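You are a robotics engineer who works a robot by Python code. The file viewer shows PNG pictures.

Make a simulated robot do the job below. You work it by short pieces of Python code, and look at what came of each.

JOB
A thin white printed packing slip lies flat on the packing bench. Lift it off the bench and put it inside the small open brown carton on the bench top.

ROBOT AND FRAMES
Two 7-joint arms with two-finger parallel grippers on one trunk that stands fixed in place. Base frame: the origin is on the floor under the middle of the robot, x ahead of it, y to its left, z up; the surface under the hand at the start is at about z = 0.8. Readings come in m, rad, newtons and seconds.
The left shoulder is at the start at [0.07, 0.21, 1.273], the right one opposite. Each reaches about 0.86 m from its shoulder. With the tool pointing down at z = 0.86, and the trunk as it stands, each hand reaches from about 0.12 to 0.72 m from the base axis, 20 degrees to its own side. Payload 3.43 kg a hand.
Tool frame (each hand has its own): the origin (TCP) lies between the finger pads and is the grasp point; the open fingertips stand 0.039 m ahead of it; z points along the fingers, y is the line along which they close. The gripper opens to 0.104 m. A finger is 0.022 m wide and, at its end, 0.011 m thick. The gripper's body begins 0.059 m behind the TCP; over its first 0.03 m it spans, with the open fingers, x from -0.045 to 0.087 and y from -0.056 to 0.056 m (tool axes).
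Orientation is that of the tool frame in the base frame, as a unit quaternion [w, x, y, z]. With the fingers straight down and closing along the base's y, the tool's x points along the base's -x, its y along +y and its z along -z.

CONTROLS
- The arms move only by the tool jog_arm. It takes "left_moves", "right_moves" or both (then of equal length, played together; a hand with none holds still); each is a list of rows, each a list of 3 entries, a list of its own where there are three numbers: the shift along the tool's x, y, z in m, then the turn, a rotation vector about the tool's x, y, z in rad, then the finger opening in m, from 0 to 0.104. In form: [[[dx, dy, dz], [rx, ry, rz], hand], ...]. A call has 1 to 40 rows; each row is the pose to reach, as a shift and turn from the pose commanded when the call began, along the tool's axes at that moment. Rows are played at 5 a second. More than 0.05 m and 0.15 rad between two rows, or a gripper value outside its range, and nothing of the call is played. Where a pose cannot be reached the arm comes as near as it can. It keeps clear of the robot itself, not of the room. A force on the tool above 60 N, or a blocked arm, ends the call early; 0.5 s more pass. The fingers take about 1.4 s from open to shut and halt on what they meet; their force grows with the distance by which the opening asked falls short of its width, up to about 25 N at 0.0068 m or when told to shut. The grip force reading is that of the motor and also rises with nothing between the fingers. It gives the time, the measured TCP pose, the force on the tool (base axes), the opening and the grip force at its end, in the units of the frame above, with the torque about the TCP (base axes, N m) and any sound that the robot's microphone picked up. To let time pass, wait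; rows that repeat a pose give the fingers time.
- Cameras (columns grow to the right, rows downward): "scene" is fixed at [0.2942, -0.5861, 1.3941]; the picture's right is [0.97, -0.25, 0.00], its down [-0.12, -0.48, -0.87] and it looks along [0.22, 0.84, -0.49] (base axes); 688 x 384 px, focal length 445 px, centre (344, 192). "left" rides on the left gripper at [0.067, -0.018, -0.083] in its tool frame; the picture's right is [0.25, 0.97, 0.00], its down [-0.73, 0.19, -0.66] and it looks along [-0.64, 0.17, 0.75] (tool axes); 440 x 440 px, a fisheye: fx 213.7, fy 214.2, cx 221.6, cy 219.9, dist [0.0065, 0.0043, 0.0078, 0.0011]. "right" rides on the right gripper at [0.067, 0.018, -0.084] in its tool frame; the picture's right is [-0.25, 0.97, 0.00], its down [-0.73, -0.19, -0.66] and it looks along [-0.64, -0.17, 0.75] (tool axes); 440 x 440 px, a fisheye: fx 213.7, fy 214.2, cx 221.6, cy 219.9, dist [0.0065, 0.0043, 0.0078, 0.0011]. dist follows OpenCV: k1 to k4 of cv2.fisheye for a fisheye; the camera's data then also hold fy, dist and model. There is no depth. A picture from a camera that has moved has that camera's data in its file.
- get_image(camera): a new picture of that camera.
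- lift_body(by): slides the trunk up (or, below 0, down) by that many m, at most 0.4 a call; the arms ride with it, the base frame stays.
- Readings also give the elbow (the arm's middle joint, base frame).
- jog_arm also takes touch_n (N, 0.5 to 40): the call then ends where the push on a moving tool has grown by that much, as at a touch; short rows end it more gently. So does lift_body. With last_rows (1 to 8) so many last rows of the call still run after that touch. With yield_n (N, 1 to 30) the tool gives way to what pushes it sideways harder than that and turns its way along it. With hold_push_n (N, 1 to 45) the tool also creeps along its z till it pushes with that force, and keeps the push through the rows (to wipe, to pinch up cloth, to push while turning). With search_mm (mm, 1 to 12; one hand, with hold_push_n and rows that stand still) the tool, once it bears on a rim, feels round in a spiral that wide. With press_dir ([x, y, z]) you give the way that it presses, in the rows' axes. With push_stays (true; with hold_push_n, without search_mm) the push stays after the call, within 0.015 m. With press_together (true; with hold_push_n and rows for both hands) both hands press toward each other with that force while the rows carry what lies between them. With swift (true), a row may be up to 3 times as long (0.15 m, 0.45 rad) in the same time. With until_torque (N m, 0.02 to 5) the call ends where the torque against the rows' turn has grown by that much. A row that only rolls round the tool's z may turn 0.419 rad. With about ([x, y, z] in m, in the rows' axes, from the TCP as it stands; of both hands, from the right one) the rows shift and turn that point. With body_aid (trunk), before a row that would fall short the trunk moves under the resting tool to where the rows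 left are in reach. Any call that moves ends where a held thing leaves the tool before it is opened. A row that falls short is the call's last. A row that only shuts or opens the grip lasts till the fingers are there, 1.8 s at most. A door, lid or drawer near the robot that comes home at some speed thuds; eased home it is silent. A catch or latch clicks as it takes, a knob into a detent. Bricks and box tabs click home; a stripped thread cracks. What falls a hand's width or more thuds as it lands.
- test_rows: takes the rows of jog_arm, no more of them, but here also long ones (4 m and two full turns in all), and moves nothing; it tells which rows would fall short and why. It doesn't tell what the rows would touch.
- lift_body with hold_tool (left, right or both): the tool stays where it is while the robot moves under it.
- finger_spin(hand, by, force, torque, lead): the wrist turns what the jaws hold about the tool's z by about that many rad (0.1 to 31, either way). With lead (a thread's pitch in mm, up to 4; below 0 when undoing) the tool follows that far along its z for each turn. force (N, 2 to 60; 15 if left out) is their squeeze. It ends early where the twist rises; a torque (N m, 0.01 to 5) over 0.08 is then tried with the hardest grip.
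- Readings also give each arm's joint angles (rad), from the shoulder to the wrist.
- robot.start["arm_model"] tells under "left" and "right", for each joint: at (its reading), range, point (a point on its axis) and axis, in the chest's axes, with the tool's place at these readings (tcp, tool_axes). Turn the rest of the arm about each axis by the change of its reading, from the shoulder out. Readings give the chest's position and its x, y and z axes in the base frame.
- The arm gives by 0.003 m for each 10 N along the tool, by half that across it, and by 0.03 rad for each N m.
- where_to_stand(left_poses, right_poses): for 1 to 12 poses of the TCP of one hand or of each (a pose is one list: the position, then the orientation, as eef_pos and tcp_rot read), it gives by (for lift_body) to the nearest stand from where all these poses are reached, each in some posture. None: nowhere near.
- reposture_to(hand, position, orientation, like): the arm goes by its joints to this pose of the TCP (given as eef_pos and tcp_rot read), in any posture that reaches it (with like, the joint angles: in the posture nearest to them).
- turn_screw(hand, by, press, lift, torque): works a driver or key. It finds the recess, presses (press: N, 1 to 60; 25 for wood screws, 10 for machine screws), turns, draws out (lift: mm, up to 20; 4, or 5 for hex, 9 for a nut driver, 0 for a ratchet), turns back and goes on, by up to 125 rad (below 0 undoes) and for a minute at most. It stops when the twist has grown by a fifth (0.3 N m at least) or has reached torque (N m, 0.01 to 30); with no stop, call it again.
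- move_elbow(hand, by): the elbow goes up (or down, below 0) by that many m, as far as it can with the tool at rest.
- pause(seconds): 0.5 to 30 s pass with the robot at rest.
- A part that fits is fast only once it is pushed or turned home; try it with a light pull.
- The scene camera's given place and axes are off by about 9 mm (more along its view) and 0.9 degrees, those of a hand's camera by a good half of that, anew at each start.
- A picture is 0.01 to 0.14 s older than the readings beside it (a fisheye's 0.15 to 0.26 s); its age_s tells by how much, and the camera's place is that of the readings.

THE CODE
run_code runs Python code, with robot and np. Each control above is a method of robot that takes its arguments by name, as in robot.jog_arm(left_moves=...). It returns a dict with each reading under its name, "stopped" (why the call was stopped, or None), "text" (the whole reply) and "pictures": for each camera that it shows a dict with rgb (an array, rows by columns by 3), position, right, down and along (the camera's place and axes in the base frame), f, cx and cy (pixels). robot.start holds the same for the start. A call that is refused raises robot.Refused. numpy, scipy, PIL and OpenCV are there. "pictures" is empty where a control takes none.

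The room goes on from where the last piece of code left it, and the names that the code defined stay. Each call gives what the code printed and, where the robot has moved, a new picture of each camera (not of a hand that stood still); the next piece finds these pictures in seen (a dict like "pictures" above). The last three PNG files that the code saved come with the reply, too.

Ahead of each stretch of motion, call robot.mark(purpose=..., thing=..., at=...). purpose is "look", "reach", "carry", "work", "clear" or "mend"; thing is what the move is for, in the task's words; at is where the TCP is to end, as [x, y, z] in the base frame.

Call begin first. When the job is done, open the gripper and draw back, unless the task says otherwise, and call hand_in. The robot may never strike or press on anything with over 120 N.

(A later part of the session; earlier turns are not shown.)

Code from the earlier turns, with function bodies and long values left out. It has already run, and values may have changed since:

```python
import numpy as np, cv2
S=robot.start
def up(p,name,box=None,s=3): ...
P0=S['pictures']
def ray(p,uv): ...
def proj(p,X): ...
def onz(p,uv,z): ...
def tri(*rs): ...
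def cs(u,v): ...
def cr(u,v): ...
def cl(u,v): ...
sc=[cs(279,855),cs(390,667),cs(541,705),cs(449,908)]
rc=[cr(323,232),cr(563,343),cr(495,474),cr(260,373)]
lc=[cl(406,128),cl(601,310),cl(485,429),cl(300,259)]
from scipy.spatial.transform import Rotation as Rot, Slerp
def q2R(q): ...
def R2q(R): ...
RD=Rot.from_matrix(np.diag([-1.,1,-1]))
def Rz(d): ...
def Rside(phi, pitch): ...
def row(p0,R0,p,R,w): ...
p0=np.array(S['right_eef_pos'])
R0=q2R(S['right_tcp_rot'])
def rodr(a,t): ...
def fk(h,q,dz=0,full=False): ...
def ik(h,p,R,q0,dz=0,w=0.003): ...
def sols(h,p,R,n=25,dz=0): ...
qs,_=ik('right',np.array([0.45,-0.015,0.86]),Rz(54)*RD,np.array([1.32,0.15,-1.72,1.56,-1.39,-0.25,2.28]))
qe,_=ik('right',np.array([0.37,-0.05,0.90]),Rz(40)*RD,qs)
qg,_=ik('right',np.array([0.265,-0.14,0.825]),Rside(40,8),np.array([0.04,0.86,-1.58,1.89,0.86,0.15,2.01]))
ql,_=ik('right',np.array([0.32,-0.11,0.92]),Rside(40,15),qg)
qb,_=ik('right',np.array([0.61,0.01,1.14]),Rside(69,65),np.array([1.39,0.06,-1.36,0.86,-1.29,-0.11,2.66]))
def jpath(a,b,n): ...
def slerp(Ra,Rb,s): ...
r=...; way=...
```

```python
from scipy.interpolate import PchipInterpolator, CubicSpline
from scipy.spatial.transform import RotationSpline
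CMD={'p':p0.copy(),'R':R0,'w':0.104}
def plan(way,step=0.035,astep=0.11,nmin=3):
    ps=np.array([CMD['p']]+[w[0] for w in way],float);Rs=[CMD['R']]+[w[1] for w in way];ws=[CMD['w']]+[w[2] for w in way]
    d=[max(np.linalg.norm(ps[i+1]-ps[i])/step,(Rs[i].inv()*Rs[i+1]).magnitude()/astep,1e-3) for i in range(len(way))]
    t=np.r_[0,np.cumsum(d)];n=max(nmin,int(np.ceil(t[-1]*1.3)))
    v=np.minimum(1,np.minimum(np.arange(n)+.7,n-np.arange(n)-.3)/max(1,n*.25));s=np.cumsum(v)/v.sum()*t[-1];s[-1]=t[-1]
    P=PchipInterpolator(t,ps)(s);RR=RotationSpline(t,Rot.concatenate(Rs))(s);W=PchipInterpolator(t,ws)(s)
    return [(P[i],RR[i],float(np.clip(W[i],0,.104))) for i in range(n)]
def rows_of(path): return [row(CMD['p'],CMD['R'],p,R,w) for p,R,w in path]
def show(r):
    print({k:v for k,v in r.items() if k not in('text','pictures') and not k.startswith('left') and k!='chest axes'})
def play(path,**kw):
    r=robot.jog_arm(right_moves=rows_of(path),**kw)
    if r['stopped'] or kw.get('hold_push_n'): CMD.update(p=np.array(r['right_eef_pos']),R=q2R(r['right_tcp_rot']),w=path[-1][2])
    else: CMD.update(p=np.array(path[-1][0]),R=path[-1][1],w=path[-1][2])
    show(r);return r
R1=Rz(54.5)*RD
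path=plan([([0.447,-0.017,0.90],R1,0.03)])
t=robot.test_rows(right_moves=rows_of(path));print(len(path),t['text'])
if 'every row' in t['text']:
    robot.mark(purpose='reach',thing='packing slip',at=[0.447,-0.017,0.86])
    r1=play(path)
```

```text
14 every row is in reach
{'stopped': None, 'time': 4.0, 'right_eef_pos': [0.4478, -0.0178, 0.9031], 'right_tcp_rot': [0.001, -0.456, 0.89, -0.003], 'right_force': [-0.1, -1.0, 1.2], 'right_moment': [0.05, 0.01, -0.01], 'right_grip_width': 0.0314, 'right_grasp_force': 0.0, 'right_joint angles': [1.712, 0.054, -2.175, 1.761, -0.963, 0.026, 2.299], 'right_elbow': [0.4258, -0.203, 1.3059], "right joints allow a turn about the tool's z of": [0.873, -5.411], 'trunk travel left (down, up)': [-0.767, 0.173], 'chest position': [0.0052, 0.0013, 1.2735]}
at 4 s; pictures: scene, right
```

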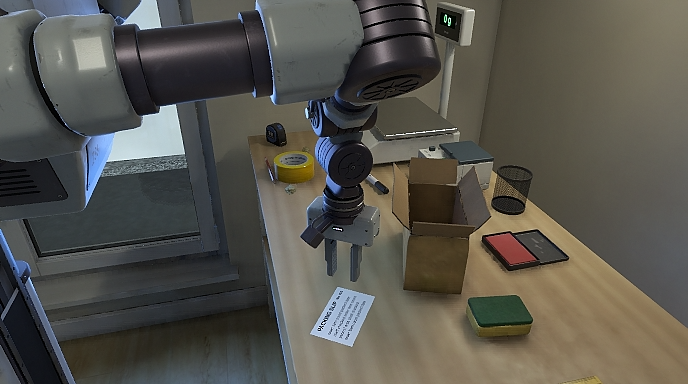

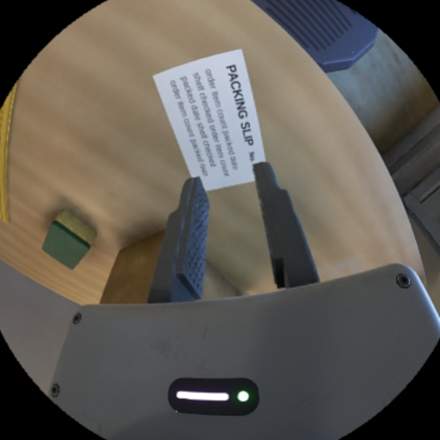

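```python
P1=dict(seen)
up(P1['right'],'b.png',None,3)
print({k:v for k,v in P1['right'].items() if k!='rgb'})
c1=[(241.5,49),None,(205.5,191),(152.5,75)]
for a,b,c,d in zip(sc,rc,lc,c1):
    if d: print(tri(ray(P0['right'],b),ray(P0['left'],c),ray(P1['right'],d)),onz(P1['right'],d,.817))
for uv in [(252,0),(290,34),(326,73),(370,134),(400,200),(420,260)]: print(onz(P1['right'],uv,.817))
p=np.array(r1['right_eef_pos']);R=q2R(r1['right_tcp_rot'])
for t in ([.011,.0157,.039],[.011,-.0157,.039]): print(proj(P1['right'],p+R.apply(t)))
for t in ([.011,.052,.039],[.011,-.052,.039]): print(proj(P0['right'],p0+R0.apply(t)))
```

```text
{'position': array([ 0.3931, -0.0616,  0.9837]), 'right': array([-0.6368,  0.7709, -0.0052]), 'down': array([0.5782, 0.4821, 0.6582]), 'along': array([ 0.5099,  0.4162, -0.7528]), 'f': 213.7, 'cx': 221.6, 'cy': 219.9, 'fy': 214.2, 'dist': array([0.0065, 0.0043, 0.0078, 0.0011]), 'model': 'fisheye', 'age_s': 0.211}
(array([ 0.3743, -0.0576,  0.8106]), [np.float64(0.0023218173687539184), np.float64(0.0013092354696059864), np.float64(0.0018525063234556194)]) [ 0.3751 -0.0595  0.817 ]
(array([0.5067, 0.0014, 0.8003]), [np.float64(0.003116664804730555), np.float64(0.006971814923966579), np.float64(0.008178362241442355)]) [ 0.4881 -0.0038  0.817 ]
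(array([ 0.4337, -0.1008,  0.811 ]), [np.float64(0.0010121553834510908), np.float64(0.0037505656474282507), np.float64(0.002989803677308809)]) [ 0.4293 -0.099   0.817 ]
[ 0.342  -0.0785  0.817 ]
[ 0.3419 -0.0427  0.817 ]
[ 0.3415 -0.0026  0.817 ]
[0.34   0.0682 0.817 ]
[0.3423 0.1768 0.817 ]
[0.3421 0.3852 0.817 ]
[240.7857 159.1309]
[192.0416 170.7613]
[297.589  143.4896]
[144.7748 179.6953]
at 4 s; pictures: b.png
```

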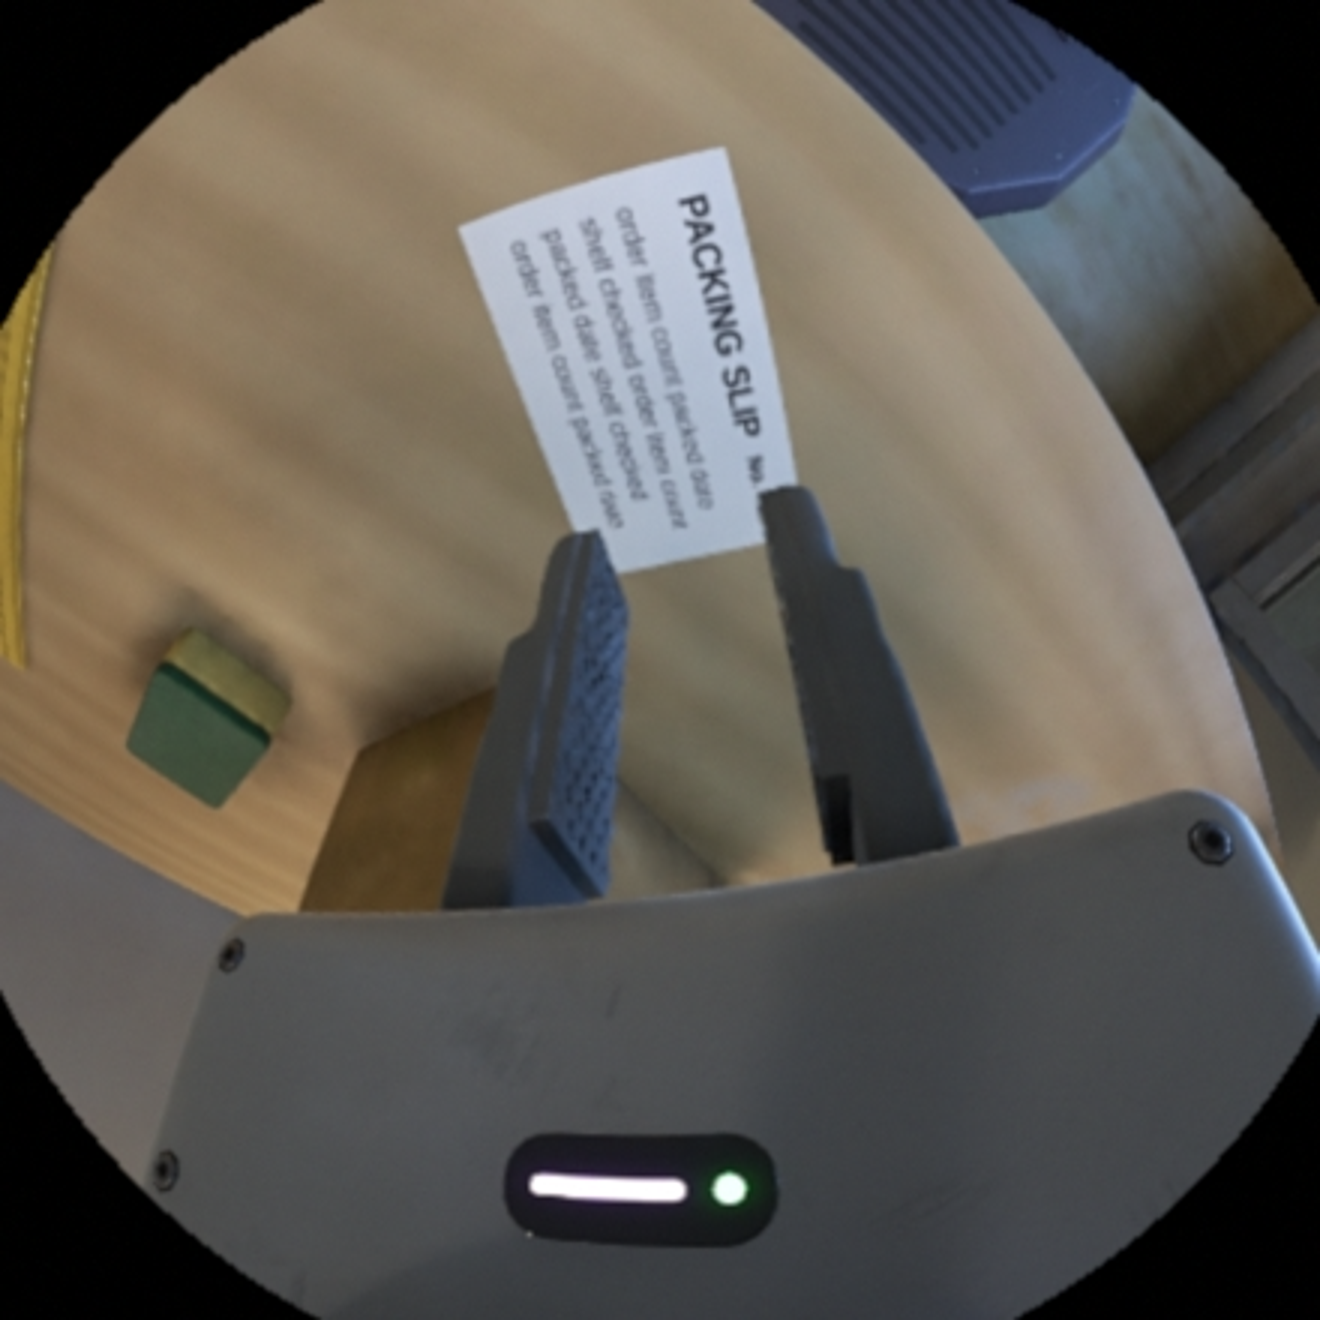

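```python
path=[(np.array([0.447,-0.017,z]),R1,0.03) for z in np.arange(0.895,0.8299,-0.004)]
r2=play(path,touch_n=2.5)
print(r2['text'])
```

```text
{'stopped': None, 'time': 8.0, 'right_eef_pos': [0.4488, -0.0181, 0.8326], 'right_tcp_rot': [0.001, -0.456, 0.89, -0.002], 'right_force': [0.6, 0.7, -0.8], 'right_moment': [-0.02, 0.01, -0.03], 'right_grip_width': 0.0314, 'right_grasp_force': 0.0, 'right_joint angles': [1.508, 0.056, -2.15, 1.604, -0.991, -0.089, 2.168], 'right_elbow': [0.4235, -0.2039, 1.2315], "right joints allow a turn about the tool's z of": [1.047, -5.236], 'trunk travel left (down, up)': [-0.767, 0.173], 'chest position': [0.0053, -0.0005, 1.2722]}
time: 8.0
left_eef_pos: [0.4796, 0.1894, 1.2106]
left_tcp_rot: [-0.001, 0.0, 1.0, -0.001]
left_force: [-0.6, 0.5, -0.7]
left_moment: [-0.01, 0.0, -0.02]
left_grip_width: 0.1039
left_grasp_force: 0.1
left_joint angles: [2.3, 0.531, -1.936, 1.812, -1.463, 0.606, 2.768]
left_elbow: [0.3178, 0.3676, 1.4792]
right_eef_pos: [0.4488, -0.0181, 0.8326]
right_tcp_rot: [0.001, -0.456, 0.89, -0.002]
right_force: [0.6, 0.7, -0.8]
right_moment: [-0.02, 0.01, -0.03]
right_grip_width: 0.0314
right_grasp_force: 0.0
right_joint angles: [1.508, 0.056, -2.15, 1.604, -0.991, -0.089, 2.168]
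right_elbow: [0.4235, -0.2039, 1.2315]
right joints allow a turn about the tool's z of: [1.047, -5.236]
trunk travel left (down, up): [-0.767, 0.173]
chest position: [0.0053, -0.0005, 1.2722]
chest axes: [[1.0, 0.0, -0.0044], [0.0, 1.0, -0.0008], [0.0044, 0.0008, 1.0]]
at 8 s; pictures: scene, right
```

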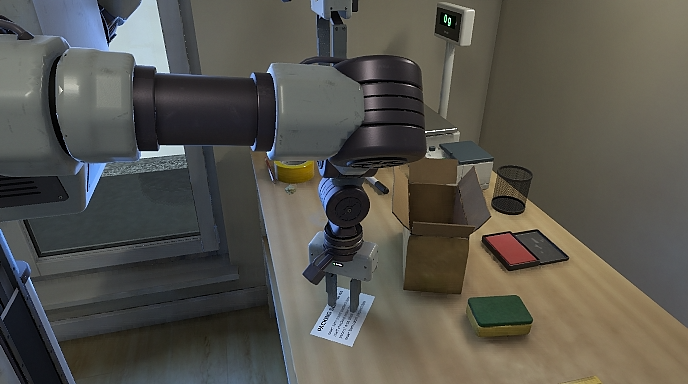

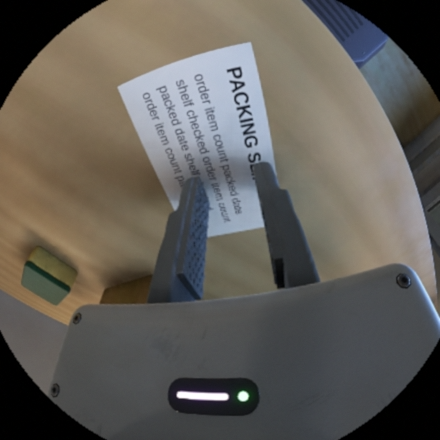

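```python
P2=dict(seen)
g=robot.get_image(camera='right');P2['right']=g['pictures']['right']
print({k:v for k,v in P2['right'].items() if k!='rgb'})
up(P2['right'],'b.png',None,3)
up(P2['scene'],'a.png',(280,220,420,360),7)
c2=[(251,41.5),None,None,(117.5,87)]
for b,d,e in zip(rc,c1,c2):
    if e: print(tri(ray(P1['right'],d),ray(P2['right'],e)),tri(ray(P0['right'],b),ray(P1['right'],d),ray(P2['right'],e)))
for z in (.78,.79,.8,.81,.82):
    print(z,[np.linalg.norm(onz(P,c[0],z)-onz(P,c[3],z)).round(4) for P,c in ((P0['scene'],sc),(P0['left'],lc),(P0['right'],rc),(P1['right'],c1),(P2['right'],c2))])
for r in (S,r1,r2): print(fk('right',r['right_joint angles'])[0],r['right_eef_pos'])
```

```text
{'position': array([ 0.3944, -0.0609,  0.9156]), 'right': array([-0.6371,  0.7707, -0.0042]), 'down': array([0.5791, 0.4822, 0.6573]), 'along': array([ 0.5087,  0.4164, -0.7535]), 'f': 213.7, 'cx': 221.6, 'cy': 219.9, 'fy': 214.2, 'dist': array([0.0065, 0.0043, 0.0078, 0.0011]), 'model': 'fisheye', 'age_s': 0.229}
(array([ 0.369 , -0.0583,  0.7592]), [np.float64(0.00048720774239856393), np.float64(0.00048720774239858925)]) (array([ 0.3741, -0.0576,  0.8008]), [np.float64(0.0029236888892596514), np.float64(0.001846012160039989), np.float64(0.001969990450550876)])
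(array([ 0.4338, -0.1014,  0.8013]), [np.float64(0.0015835994578239602), np.float64(0.0015835994578240243)]) (array([ 0.4333, -0.1004,  0.804 ]), [np.float64(0.0008009352020396808), np.float64(0.001972502437401122), np.float64(0.001244987748096522)])
0.78 [np.float64(0.0814), np.float64(0.0811), np.float64(0.079), np.float64(0.0819), np.float64(0.0855)]
0.79 [np.float64(0.0801), np.float64(0.0795), np.float64(0.0776), np.float64(0.0779), np.float64(0.0792)]
0.8 [np.float64(0.0787), np.float64(0.0779), np.float64(0.0762), np.float64(0.0739), np.float64(0.0729)]
0.81 [np.float64(0.0774), np.float64(0.0763), np.float64(0.0748), np.float64(0.0699), np.float64(0.0666)]
0.82 [np.float64(0.0761), np.float64(0.0748), np.float64(0.0733), np.float64(0.0658), np.float64(0.0603)]
[ 0.4244 -0.1217  1.2553] [0.4272, -0.1222, 1.2517]
[ 0.4446 -0.018   0.9047] [0.4478, -0.0178, 0.9031]
[ 0.4456 -0.0177  0.8353] [0.4488, -0.0181, 0.8326]
at 8 s; pictures: b.png, a.png
```

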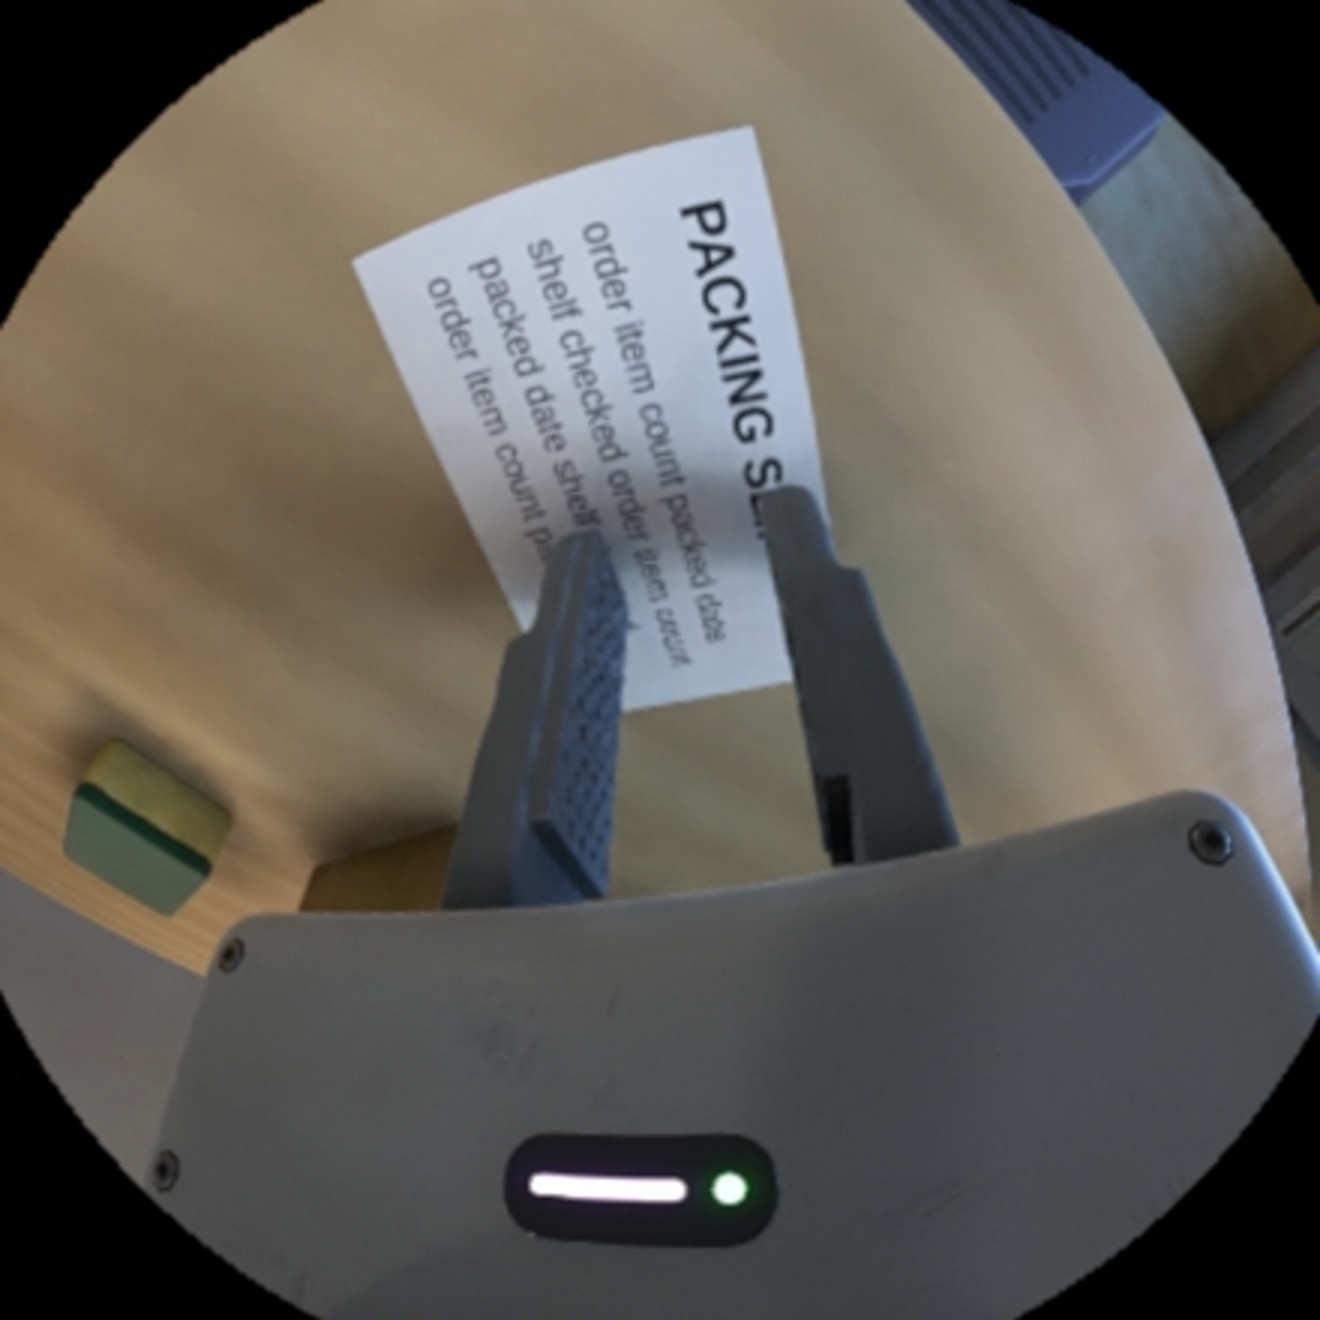

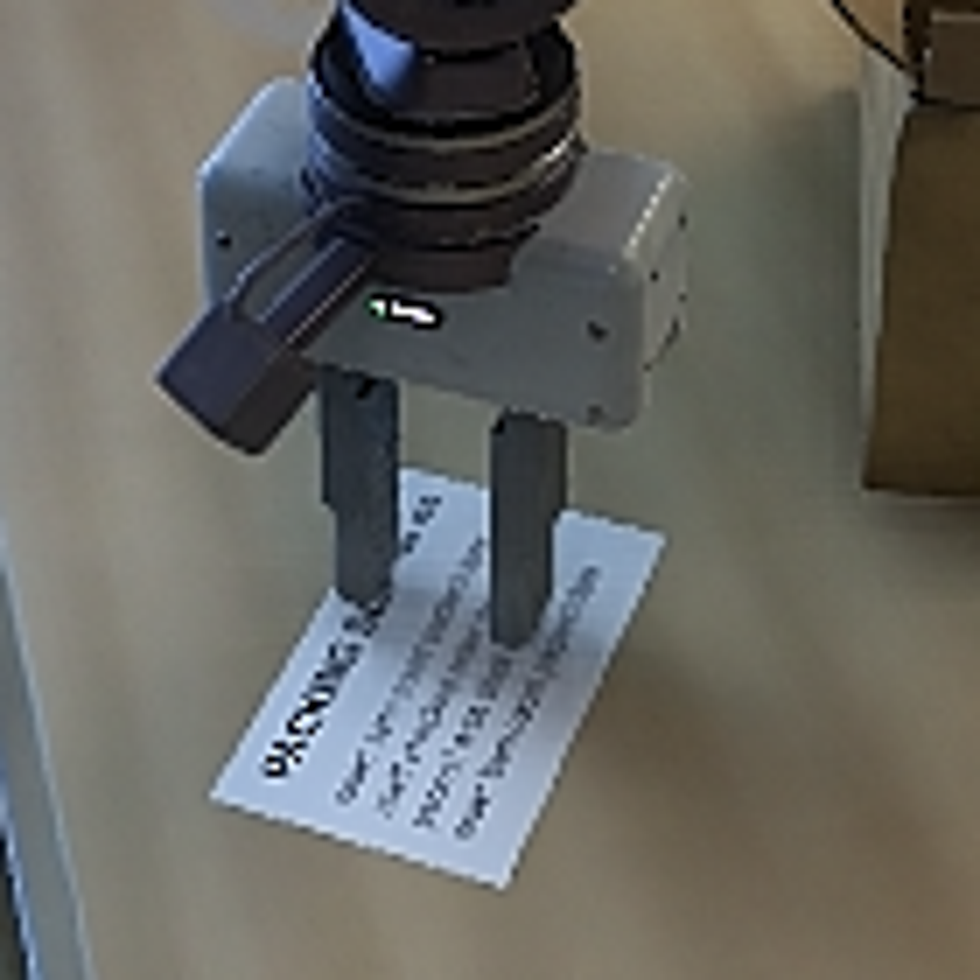

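```python
path=[(np.array([0.447+min(i+1,2)*0.001,-0.017-min(i+1,2)*0.0007,z]),R1,0.03) for i,z in enumerate(np.arange(0.828,0.8059,-0.002))]
r3=play(path,touch_n=2.5)
```

```text
{'stopped': "stopped in row 5 (right hand): the force on the tool changed by as much as was asked; the commanded pose now lies on the row's line, as far along as the tool got", 'time': 9.4, 'right_eef_pos': [0.4495, -0.0186, 0.8268], 'right_tcp_rot': [0.001, -0.456, 0.89, -0.002], 'right_force': [-0.2, -0.6, -0.4], 'right_moment': [-0.02, -0.01, -0.01], 'right_grip_width': 0.0314, 'right_grasp_force': 0.0, 'right_joint angles': [1.497, 0.056, -2.155, 1.587, -0.984, -0.091, 2.154], 'right_elbow': [0.4239, -0.2044, 1.2297], "right joints allow a turn about the tool's z of": [1.047, -5.236], 'trunk travel left (down, up)': [-0.767, 0.173], 'chest position': [0.0053, -0.0004, 1.2722], 'stopped in row 5 (right hand)': "the force on the tool changed by as much as was asked; the commanded pose now lies on the row's line, as far along as the tool got"}
at 9 s; pictures: scene, right
```

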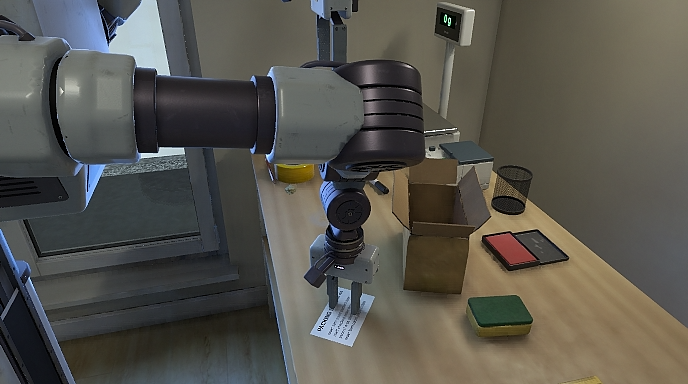

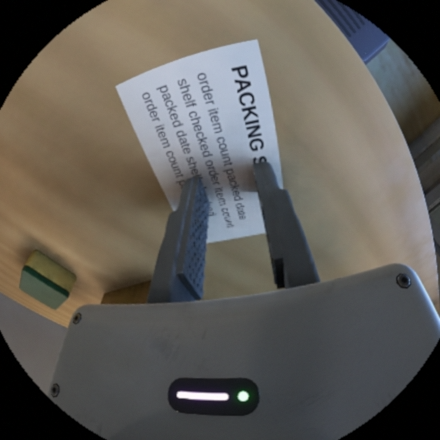

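```python
P3=dict(seen)
def gray(p): return cv2.cvtColor(np.asarray(p['rgb'],np.uint8),cv2.COLOR_RGB2GRAY)
from scipy.ndimage import map_coordinates, gaussian_filter
def edgepts(p,ys,z=.79,x=.336,half=14):
    im=np.asarray(p['rgb'],float);ch=gaussian_filter(im[...,0]-0.5*im[...,2],0.8);out=[]
    for y in ys:
        a=proj(p,[x,y,z]);b=proj(p,[x+.002,y,z]);n=(b-a)/np.linalg.norm(b-a)
        if np.hypot(a[0]-221,a[1]-220)>225 or min(a)<15 or max(a)>425: continue
        s=np.arange(-half,half,.25);v=map_coordinates(ch,[a[1]+n[1]*s,a[0]+n[0]*s],order=3,mode='nearest')
        k=np.argmax(np.gradient(v));out.append(a+n*s[k])
    return out
views=[P0['right'],P1['right'],P2['right'],P3['right']]
for v,r in zip(views,(S,r1,r2,r3)):
    R=q2R(r['right_tcp_rot']);print(R.inv().apply(v['position']-r['right_eef_pos']),R.inv().apply(v['along']))
EP=[edgepts(v,np.arange(-.2,.3,.025)) for v in views]
for v,e in zip(views,EP): print(np.array([onz(v,uv,.79)[0] for uv in e]))
up(P3['right'],'b.png',(90,20,330,260),5)
up(P3['scene'],'a.png',(280,220,420,360),7)
```

```text
[ 0.066   0.0174 -0.0846] [-0.6349 -0.1671  0.7543]
[ 0.0676  0.0183 -0.0807] [-0.6364 -0.166   0.7532]
[ 0.0665  0.0188 -0.0831] [-0.6352 -0.1663  0.7542]
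[ 0.0653  0.0186 -0.0833] [-0.6357 -0.1658  0.7538]
[0.3373 0.3366 0.3366 0.3366 0.3366 0.3366 0.3366 0.336  0.3366 0.336
 0.336  0.336  0.336  0.3354 0.3354 0.3354 0.3354 0.3347]
[0.3344 0.3344 0.3343 0.3342 0.3341 0.334  0.3336 0.3332 0.333  0.3332
 0.3327 0.3325 0.3323 0.3326]
[0.3362 0.336  0.336  0.3356 0.3353 0.3353 0.3352 0.3349 0.3348]
[0.3348 0.3349 0.3347 0.3344 0.3342 0.3341 0.334  0.3335]
at 9 s; pictures: b.png, a.png
```

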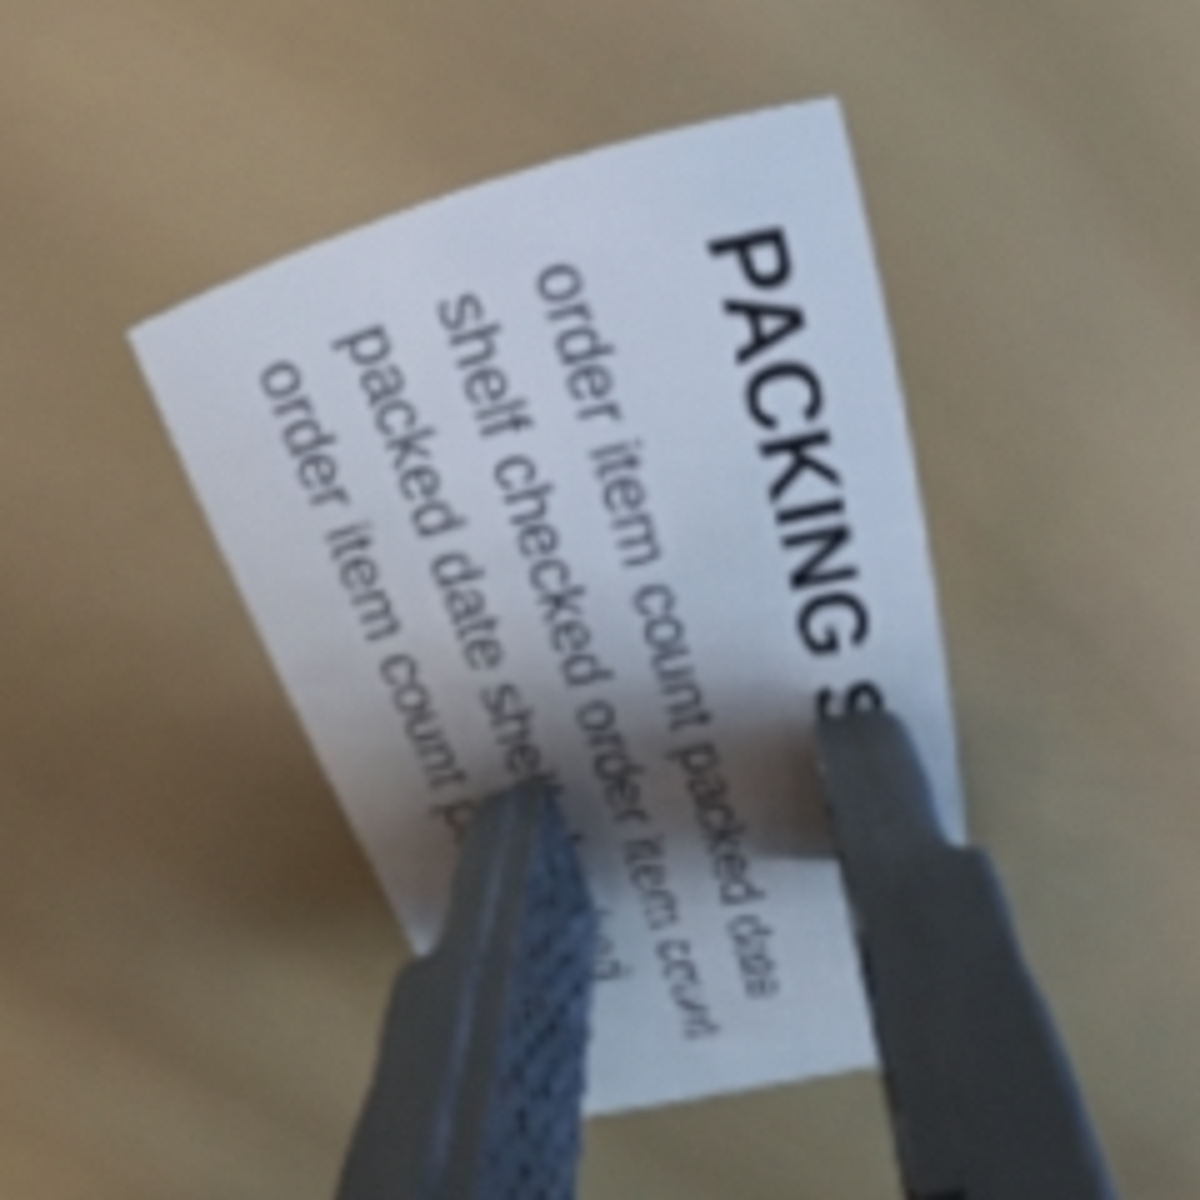

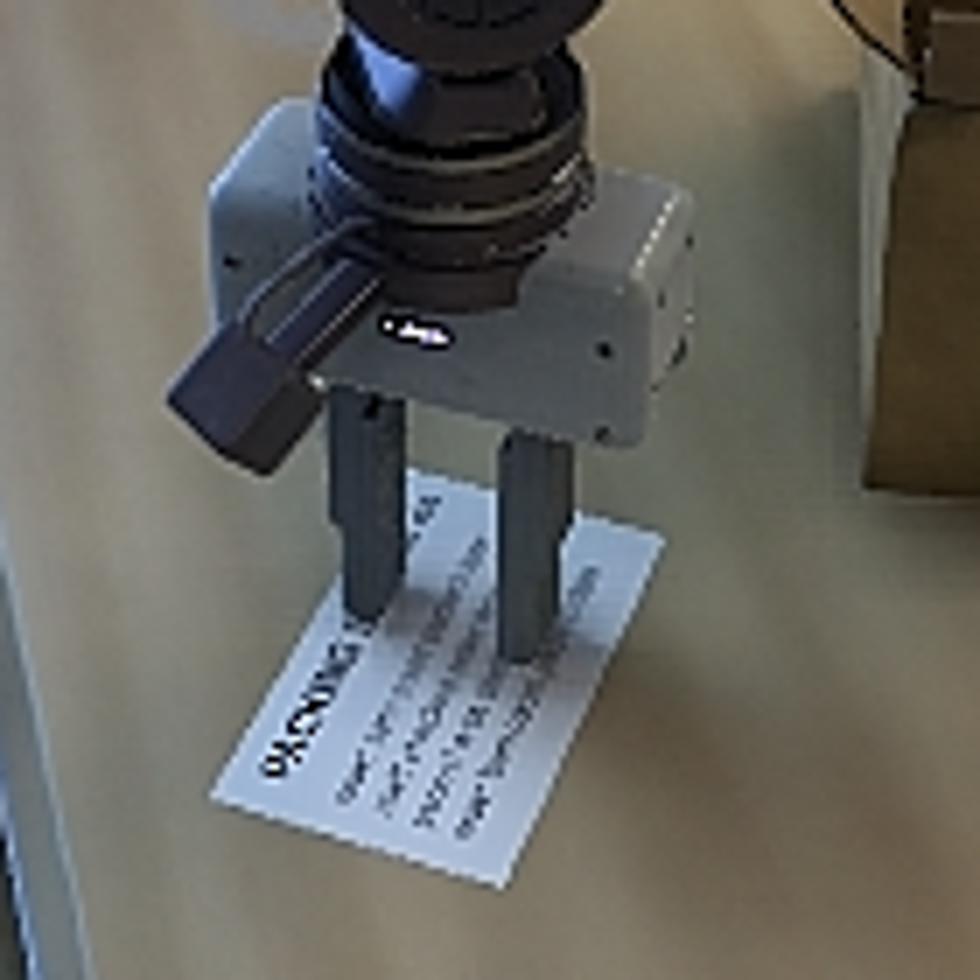

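```python
CMD.update(p=np.array([0.449,-0.0184,0.8255]),R=R1)
Ra=Rz(30)*RD;Rg=Rside(30,5)
pe=np.array([0.368,-0.045,0.8255])
way=[(pe,Ra),(pe+[-.003,0,.02],Ra),([0.32,-0.055,0.845],slerp(Ra,Rg,.3)),([0.27,-0.085,0.82],slerp(Ra,Rg,.65)),([0.25,-0.115,0.795],Rg),([0.293,-0.09,0.793],Rg)]
t=robot.test_rows(right_moves=[row(CMD['p'],CMD['R'],p,R,0.03) for p,R in way]);print(t['text'])
if 'every row' in t['text']:
    path=[(CMD['p'].copy(),R1,0.03)]*3+plan([(pe,Ra,0.03)],step=0.008,astep=0.05)
    robot.mark(purpose='work',thing='packing slip',at=list(map(float,pe)))
    r4=play(path,hold_push_n=4)
```

```text
every row is in reach
{'stopped': None, 'time': 13.2, 'right_eef_pos': [0.3704, -0.0442, 0.8264], 'right_tcp_rot': [0.002, -0.26, 0.966, 0.0], 'right_force': [1.8, 1.2, 4.0], 'right_moment': [0.02, -0.06, 0.01], 'right_grip_width': 0.0301, 'right_grasp_force': 0.0, 'right_joint angles': [1.424, 0.157, -2.091, 1.908, -1.096, -0.318, 2.759], 'right_elbow': [0.4187, -0.2395, 1.2075], "right joints allow a turn about the tool's z of": [0.349, -5.934], 'trunk travel left (down, up)': [-0.767, 0.173], 'chest position': [0.0048, -0.0004, 1.2723]}
at 13 s; pictures: scene, right
```

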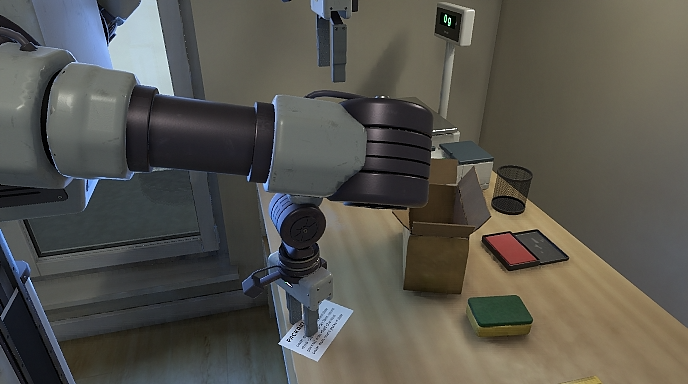

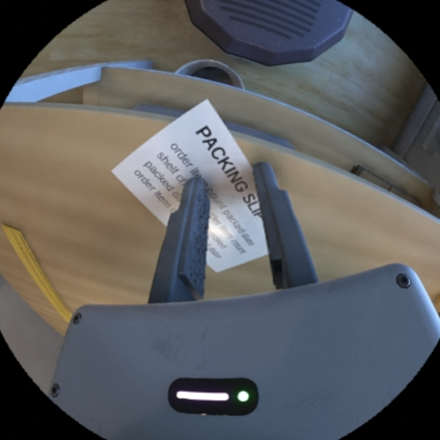

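```python
P4=dict(seen)
P4['right']=robot.get_image(camera='right')['pictures']['right']
P4['left']=robot.get_image(camera='left')['pictures']['left']
up(P4['right'],'b.png',(80,40,340,300),5)
up(P4['scene'],'a.png',(240,244,380,384),7)
up(P4['left'],'c.png',(40,0,240,160),5)
zb=.792
for uv in [(207.5,99),(111.5,170.5),(217,272)]: print(onz(P4['right'],uv,zb))
for uv in [(10,103),(80,105),(150,114),(250,135),(330,170),(400,212)]: print('edge',onz(P4['right'],uv,zb))
for uv in [(279,343),(317.5,361.5),(353.5,311)]: print(onz(P4['scene'],uv,.815))
```

```text
[ 0.3216 -0.0651  0.792 ]
[ 0.3781 -0.1174  0.792 ]
[ 0.4647 -0.0224  0.792 ]
edge [ 0.3366 -0.204   0.792 ]
edge [ 0.336  -0.1403  0.792 ]
edge [ 0.3363 -0.0944  0.792 ]
edge [ 0.3351 -0.0372  0.792 ]
edge [0.3393 0.0216 0.792 ]
edge [0.3481 0.1179 0.792 ]
[ 0.3208 -0.0595  0.815 ]
[ 0.3747 -0.1118  0.815 ]
[ 0.4593 -0.0205  0.815 ]
at 13 s; pictures: b.png, a.png, c.png
```

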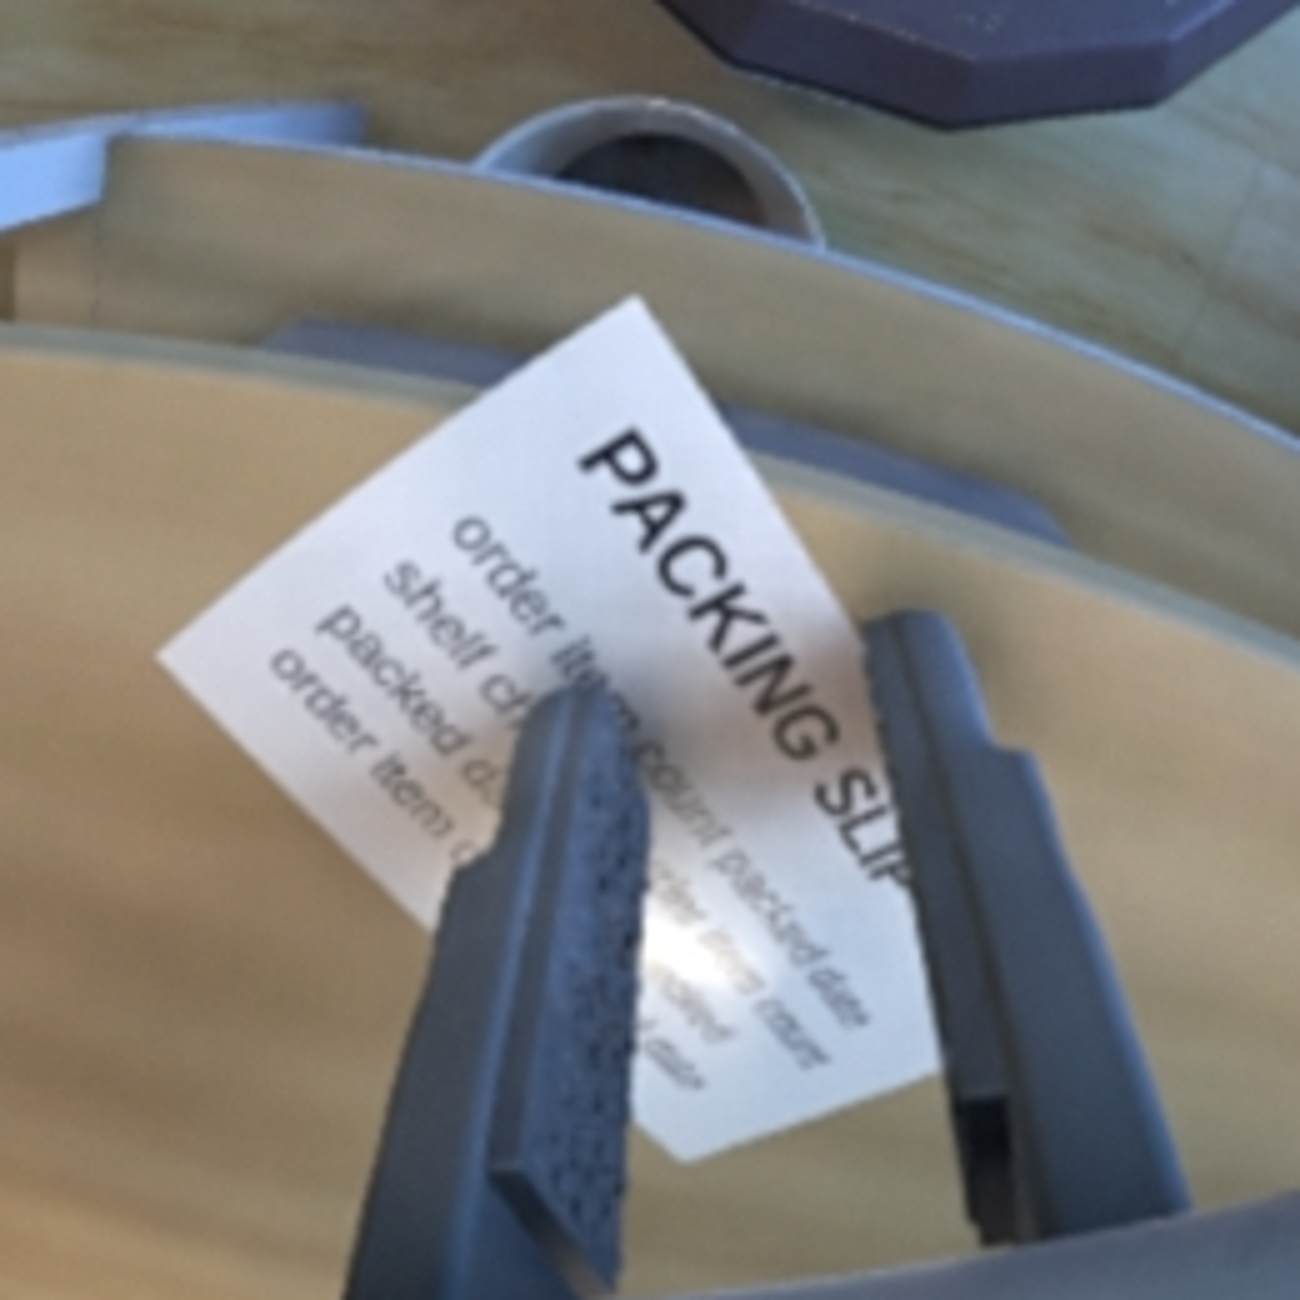

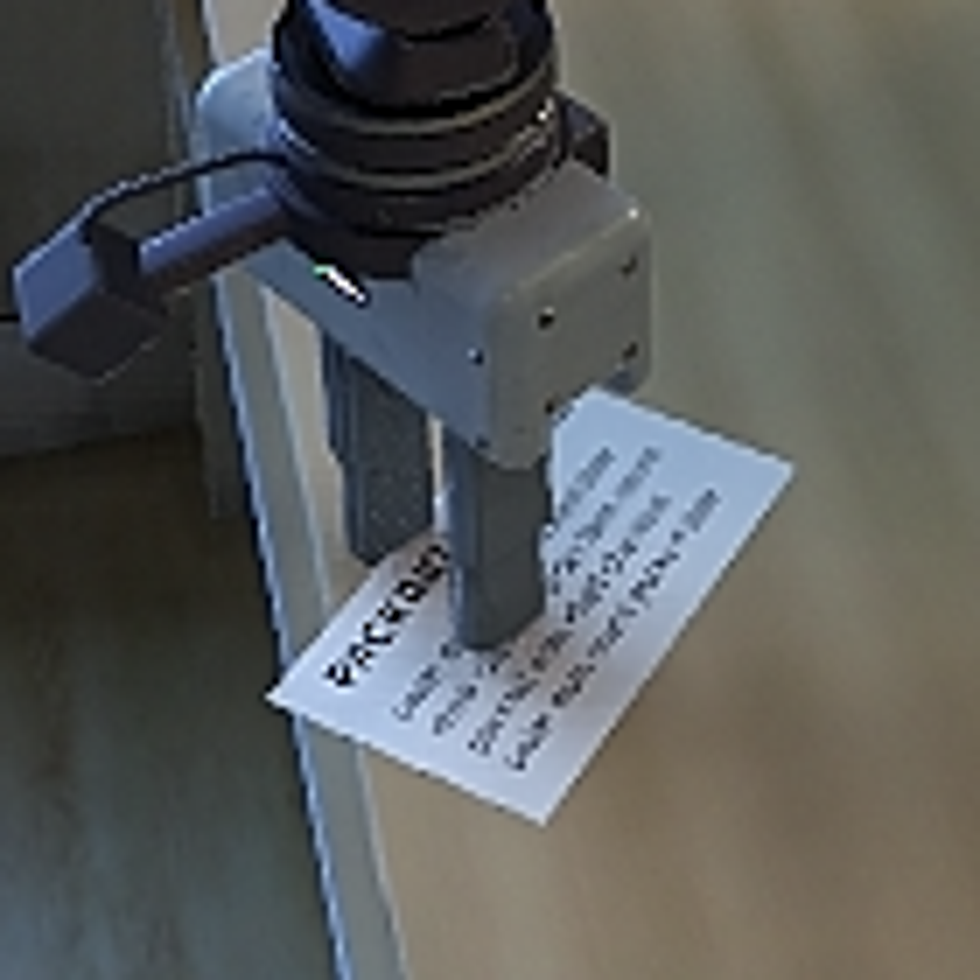

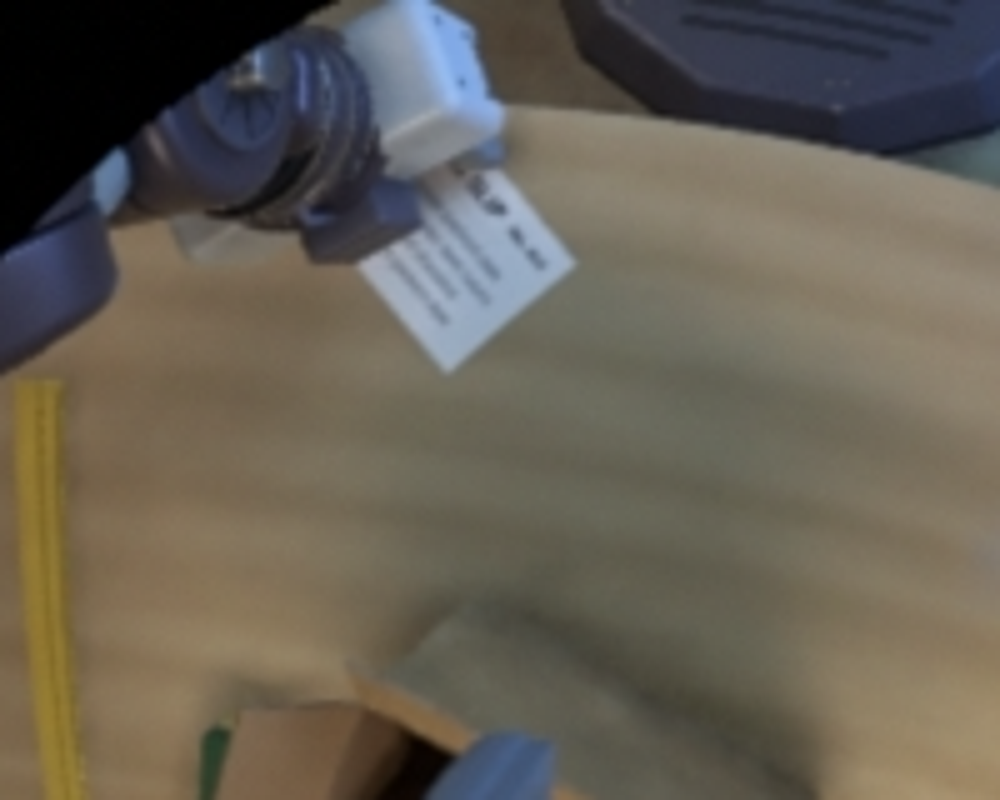

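```python
def xz(p,uv):
    o,d=ray(p,uv);return o[[0,2]],d[[0,2]]
(o1,d1),(o2,d2)=xz(P4['right'],(80+700/5,40+215/5)),xz(P4['scene'],(240+330/7,244+950/7))
s=np.linalg.solve(np.c_[d1,-d2],o2-o1);print('drawer lower edge x,z',o1+d1*s[0])
CMD.update(p=np.array([0.369,-0.0447,0.8245]),R=Ra)
R2=Rz(48)*RD
pc=np.array([0.415,-0.026,0.8275])
robot.mark(purpose='mend',thing='packing slip',at=list(map(float,pc)))
path=[(np.array([0.369,-0.0447,0.831]),Ra,0.03),(np.array([0.370,-0.0443,0.837]),Ra,0.03)]
for s,z in ((.2,.840),(.45,.841),(.7,.840),(.9,.836),(1,.831),(1,.8275)):
    p=CMD['p']+(pc-CMD['p'])*s;p[2]=z;path.append((p,slerp(Ra,R2,s),0.03))
r5=play(path)
P5=r5['pictures']
pe=np.array([0.386,-0.040,0.8275]);Ra=Rz(31)*RD
path=[(CMD['p'].copy(),R2,0.03)]*6+plan([(pe,Ra,0.03)],step=0.004,astep=0.035)
robot.mark(purpose='work',thing='packing slip',at=list(map(float,pe)))
r6=play(path,hold_push_n=5)
```

```text
drawer lower edge x,z [0.3457 0.3774]
{'stopped': None, 'time': 15.1, 'right_eef_pos': [0.4165, -0.0258, 0.8272], 'right_tcp_rot': [0.002, -0.407, 0.913, 0.001], 'right_force': [-0.7, 0.0, -0.2], 'right_moment': [0.03, -0.02, -0.01], 'right_grip_width': 0.0306, 'right_grasp_force': 0.1, 'right_joint angles': [1.457, 0.112, -2.093, 1.731, -1.054, -0.202, 2.33], 'right_elbow': [0.4201, -0.2212, 1.2164], "right joints allow a turn about the tool's z of": [0.698, -5.411], 'trunk travel left (down, up)': [-0.767, 0.173], 'chest position': [0.0051, -0.0005, 1.2723]}
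{'stopped': None, 'time': 19.0, 'right_eef_pos': [0.3856, -0.0402, 0.8261], 'right_tcp_rot': [0.003, -0.268, 0.963, -0.001], 'right_force': [1.5, -0.8, 4.6], 'right_moment': [0.0, 0.0, 0.0], 'right_grip_width': 0.0301, 'right_grasp_force': 0.0, 'right_joint angles': [1.412, 0.161, -2.054, 1.845, -1.115, -0.293, 2.686], 'right_elbow': [0.418, -0.2416, 1.2023], "right joints allow a turn about the tool's z of": [0.349, -5.76], 'trunk travel left (down, up)': [-0.767, 0.173], 'chest position': [0.0048, -0.0005, 1.2723]}
at 19 s; pictures: scene, right
```

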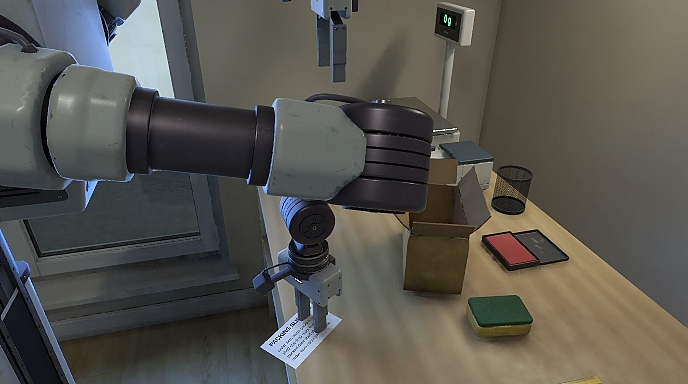

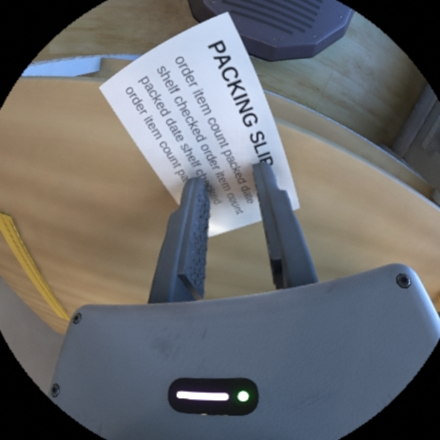

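```python
P6=dict(seen)
P6['right']=robot.get_image(camera='right')['pictures']['right']
up(P6['right'],'b.png',(80,0,340,260),5)
up(P6['scene'],'a.png',(240,244,380,384),7)
for zb in (.788,.792):
    C=[onz(P6['right'],uv,zb) for uv in [(227.5,12),(99,87),(299.5,207.5)]]
    print(C,(C[1]+C[2])/2,np.degrees(np.arctan2(*(C[2]-C[0])[[1,0]])),np.linalg.norm(C[2]-C[0]),np.linalg.norm(C[1]-C[0]))
for uv in [(260.5,346.5),(295.5,368.5),(342,320)]: print(onz(P6['scene'],uv,.815))
```

```text
[array([ 0.2902, -0.0652,  0.788 ]), array([ 0.3433, -0.1265,  0.788 ]), array([0.3927, 0.0231, 0.788 ])] [ 0.368  -0.0517  0.788 ] 40.767000420804656 0.1352692534102669 0.08104740813034697
[array([ 0.2911, -0.0651,  0.792 ]), array([ 0.3424, -0.1243,  0.792 ]), array([0.3902, 0.0204, 0.792 ])] [ 0.3663 -0.052   0.792 ] 40.76700042080466 0.13080860201998604 0.07837478131648555
[ 0.2905 -0.0591  0.815 ]
[ 0.339  -0.1161  0.815 ]
[ 0.434  -0.0363  0.815 ]
at 19 s; pictures: b.png, a.png
```

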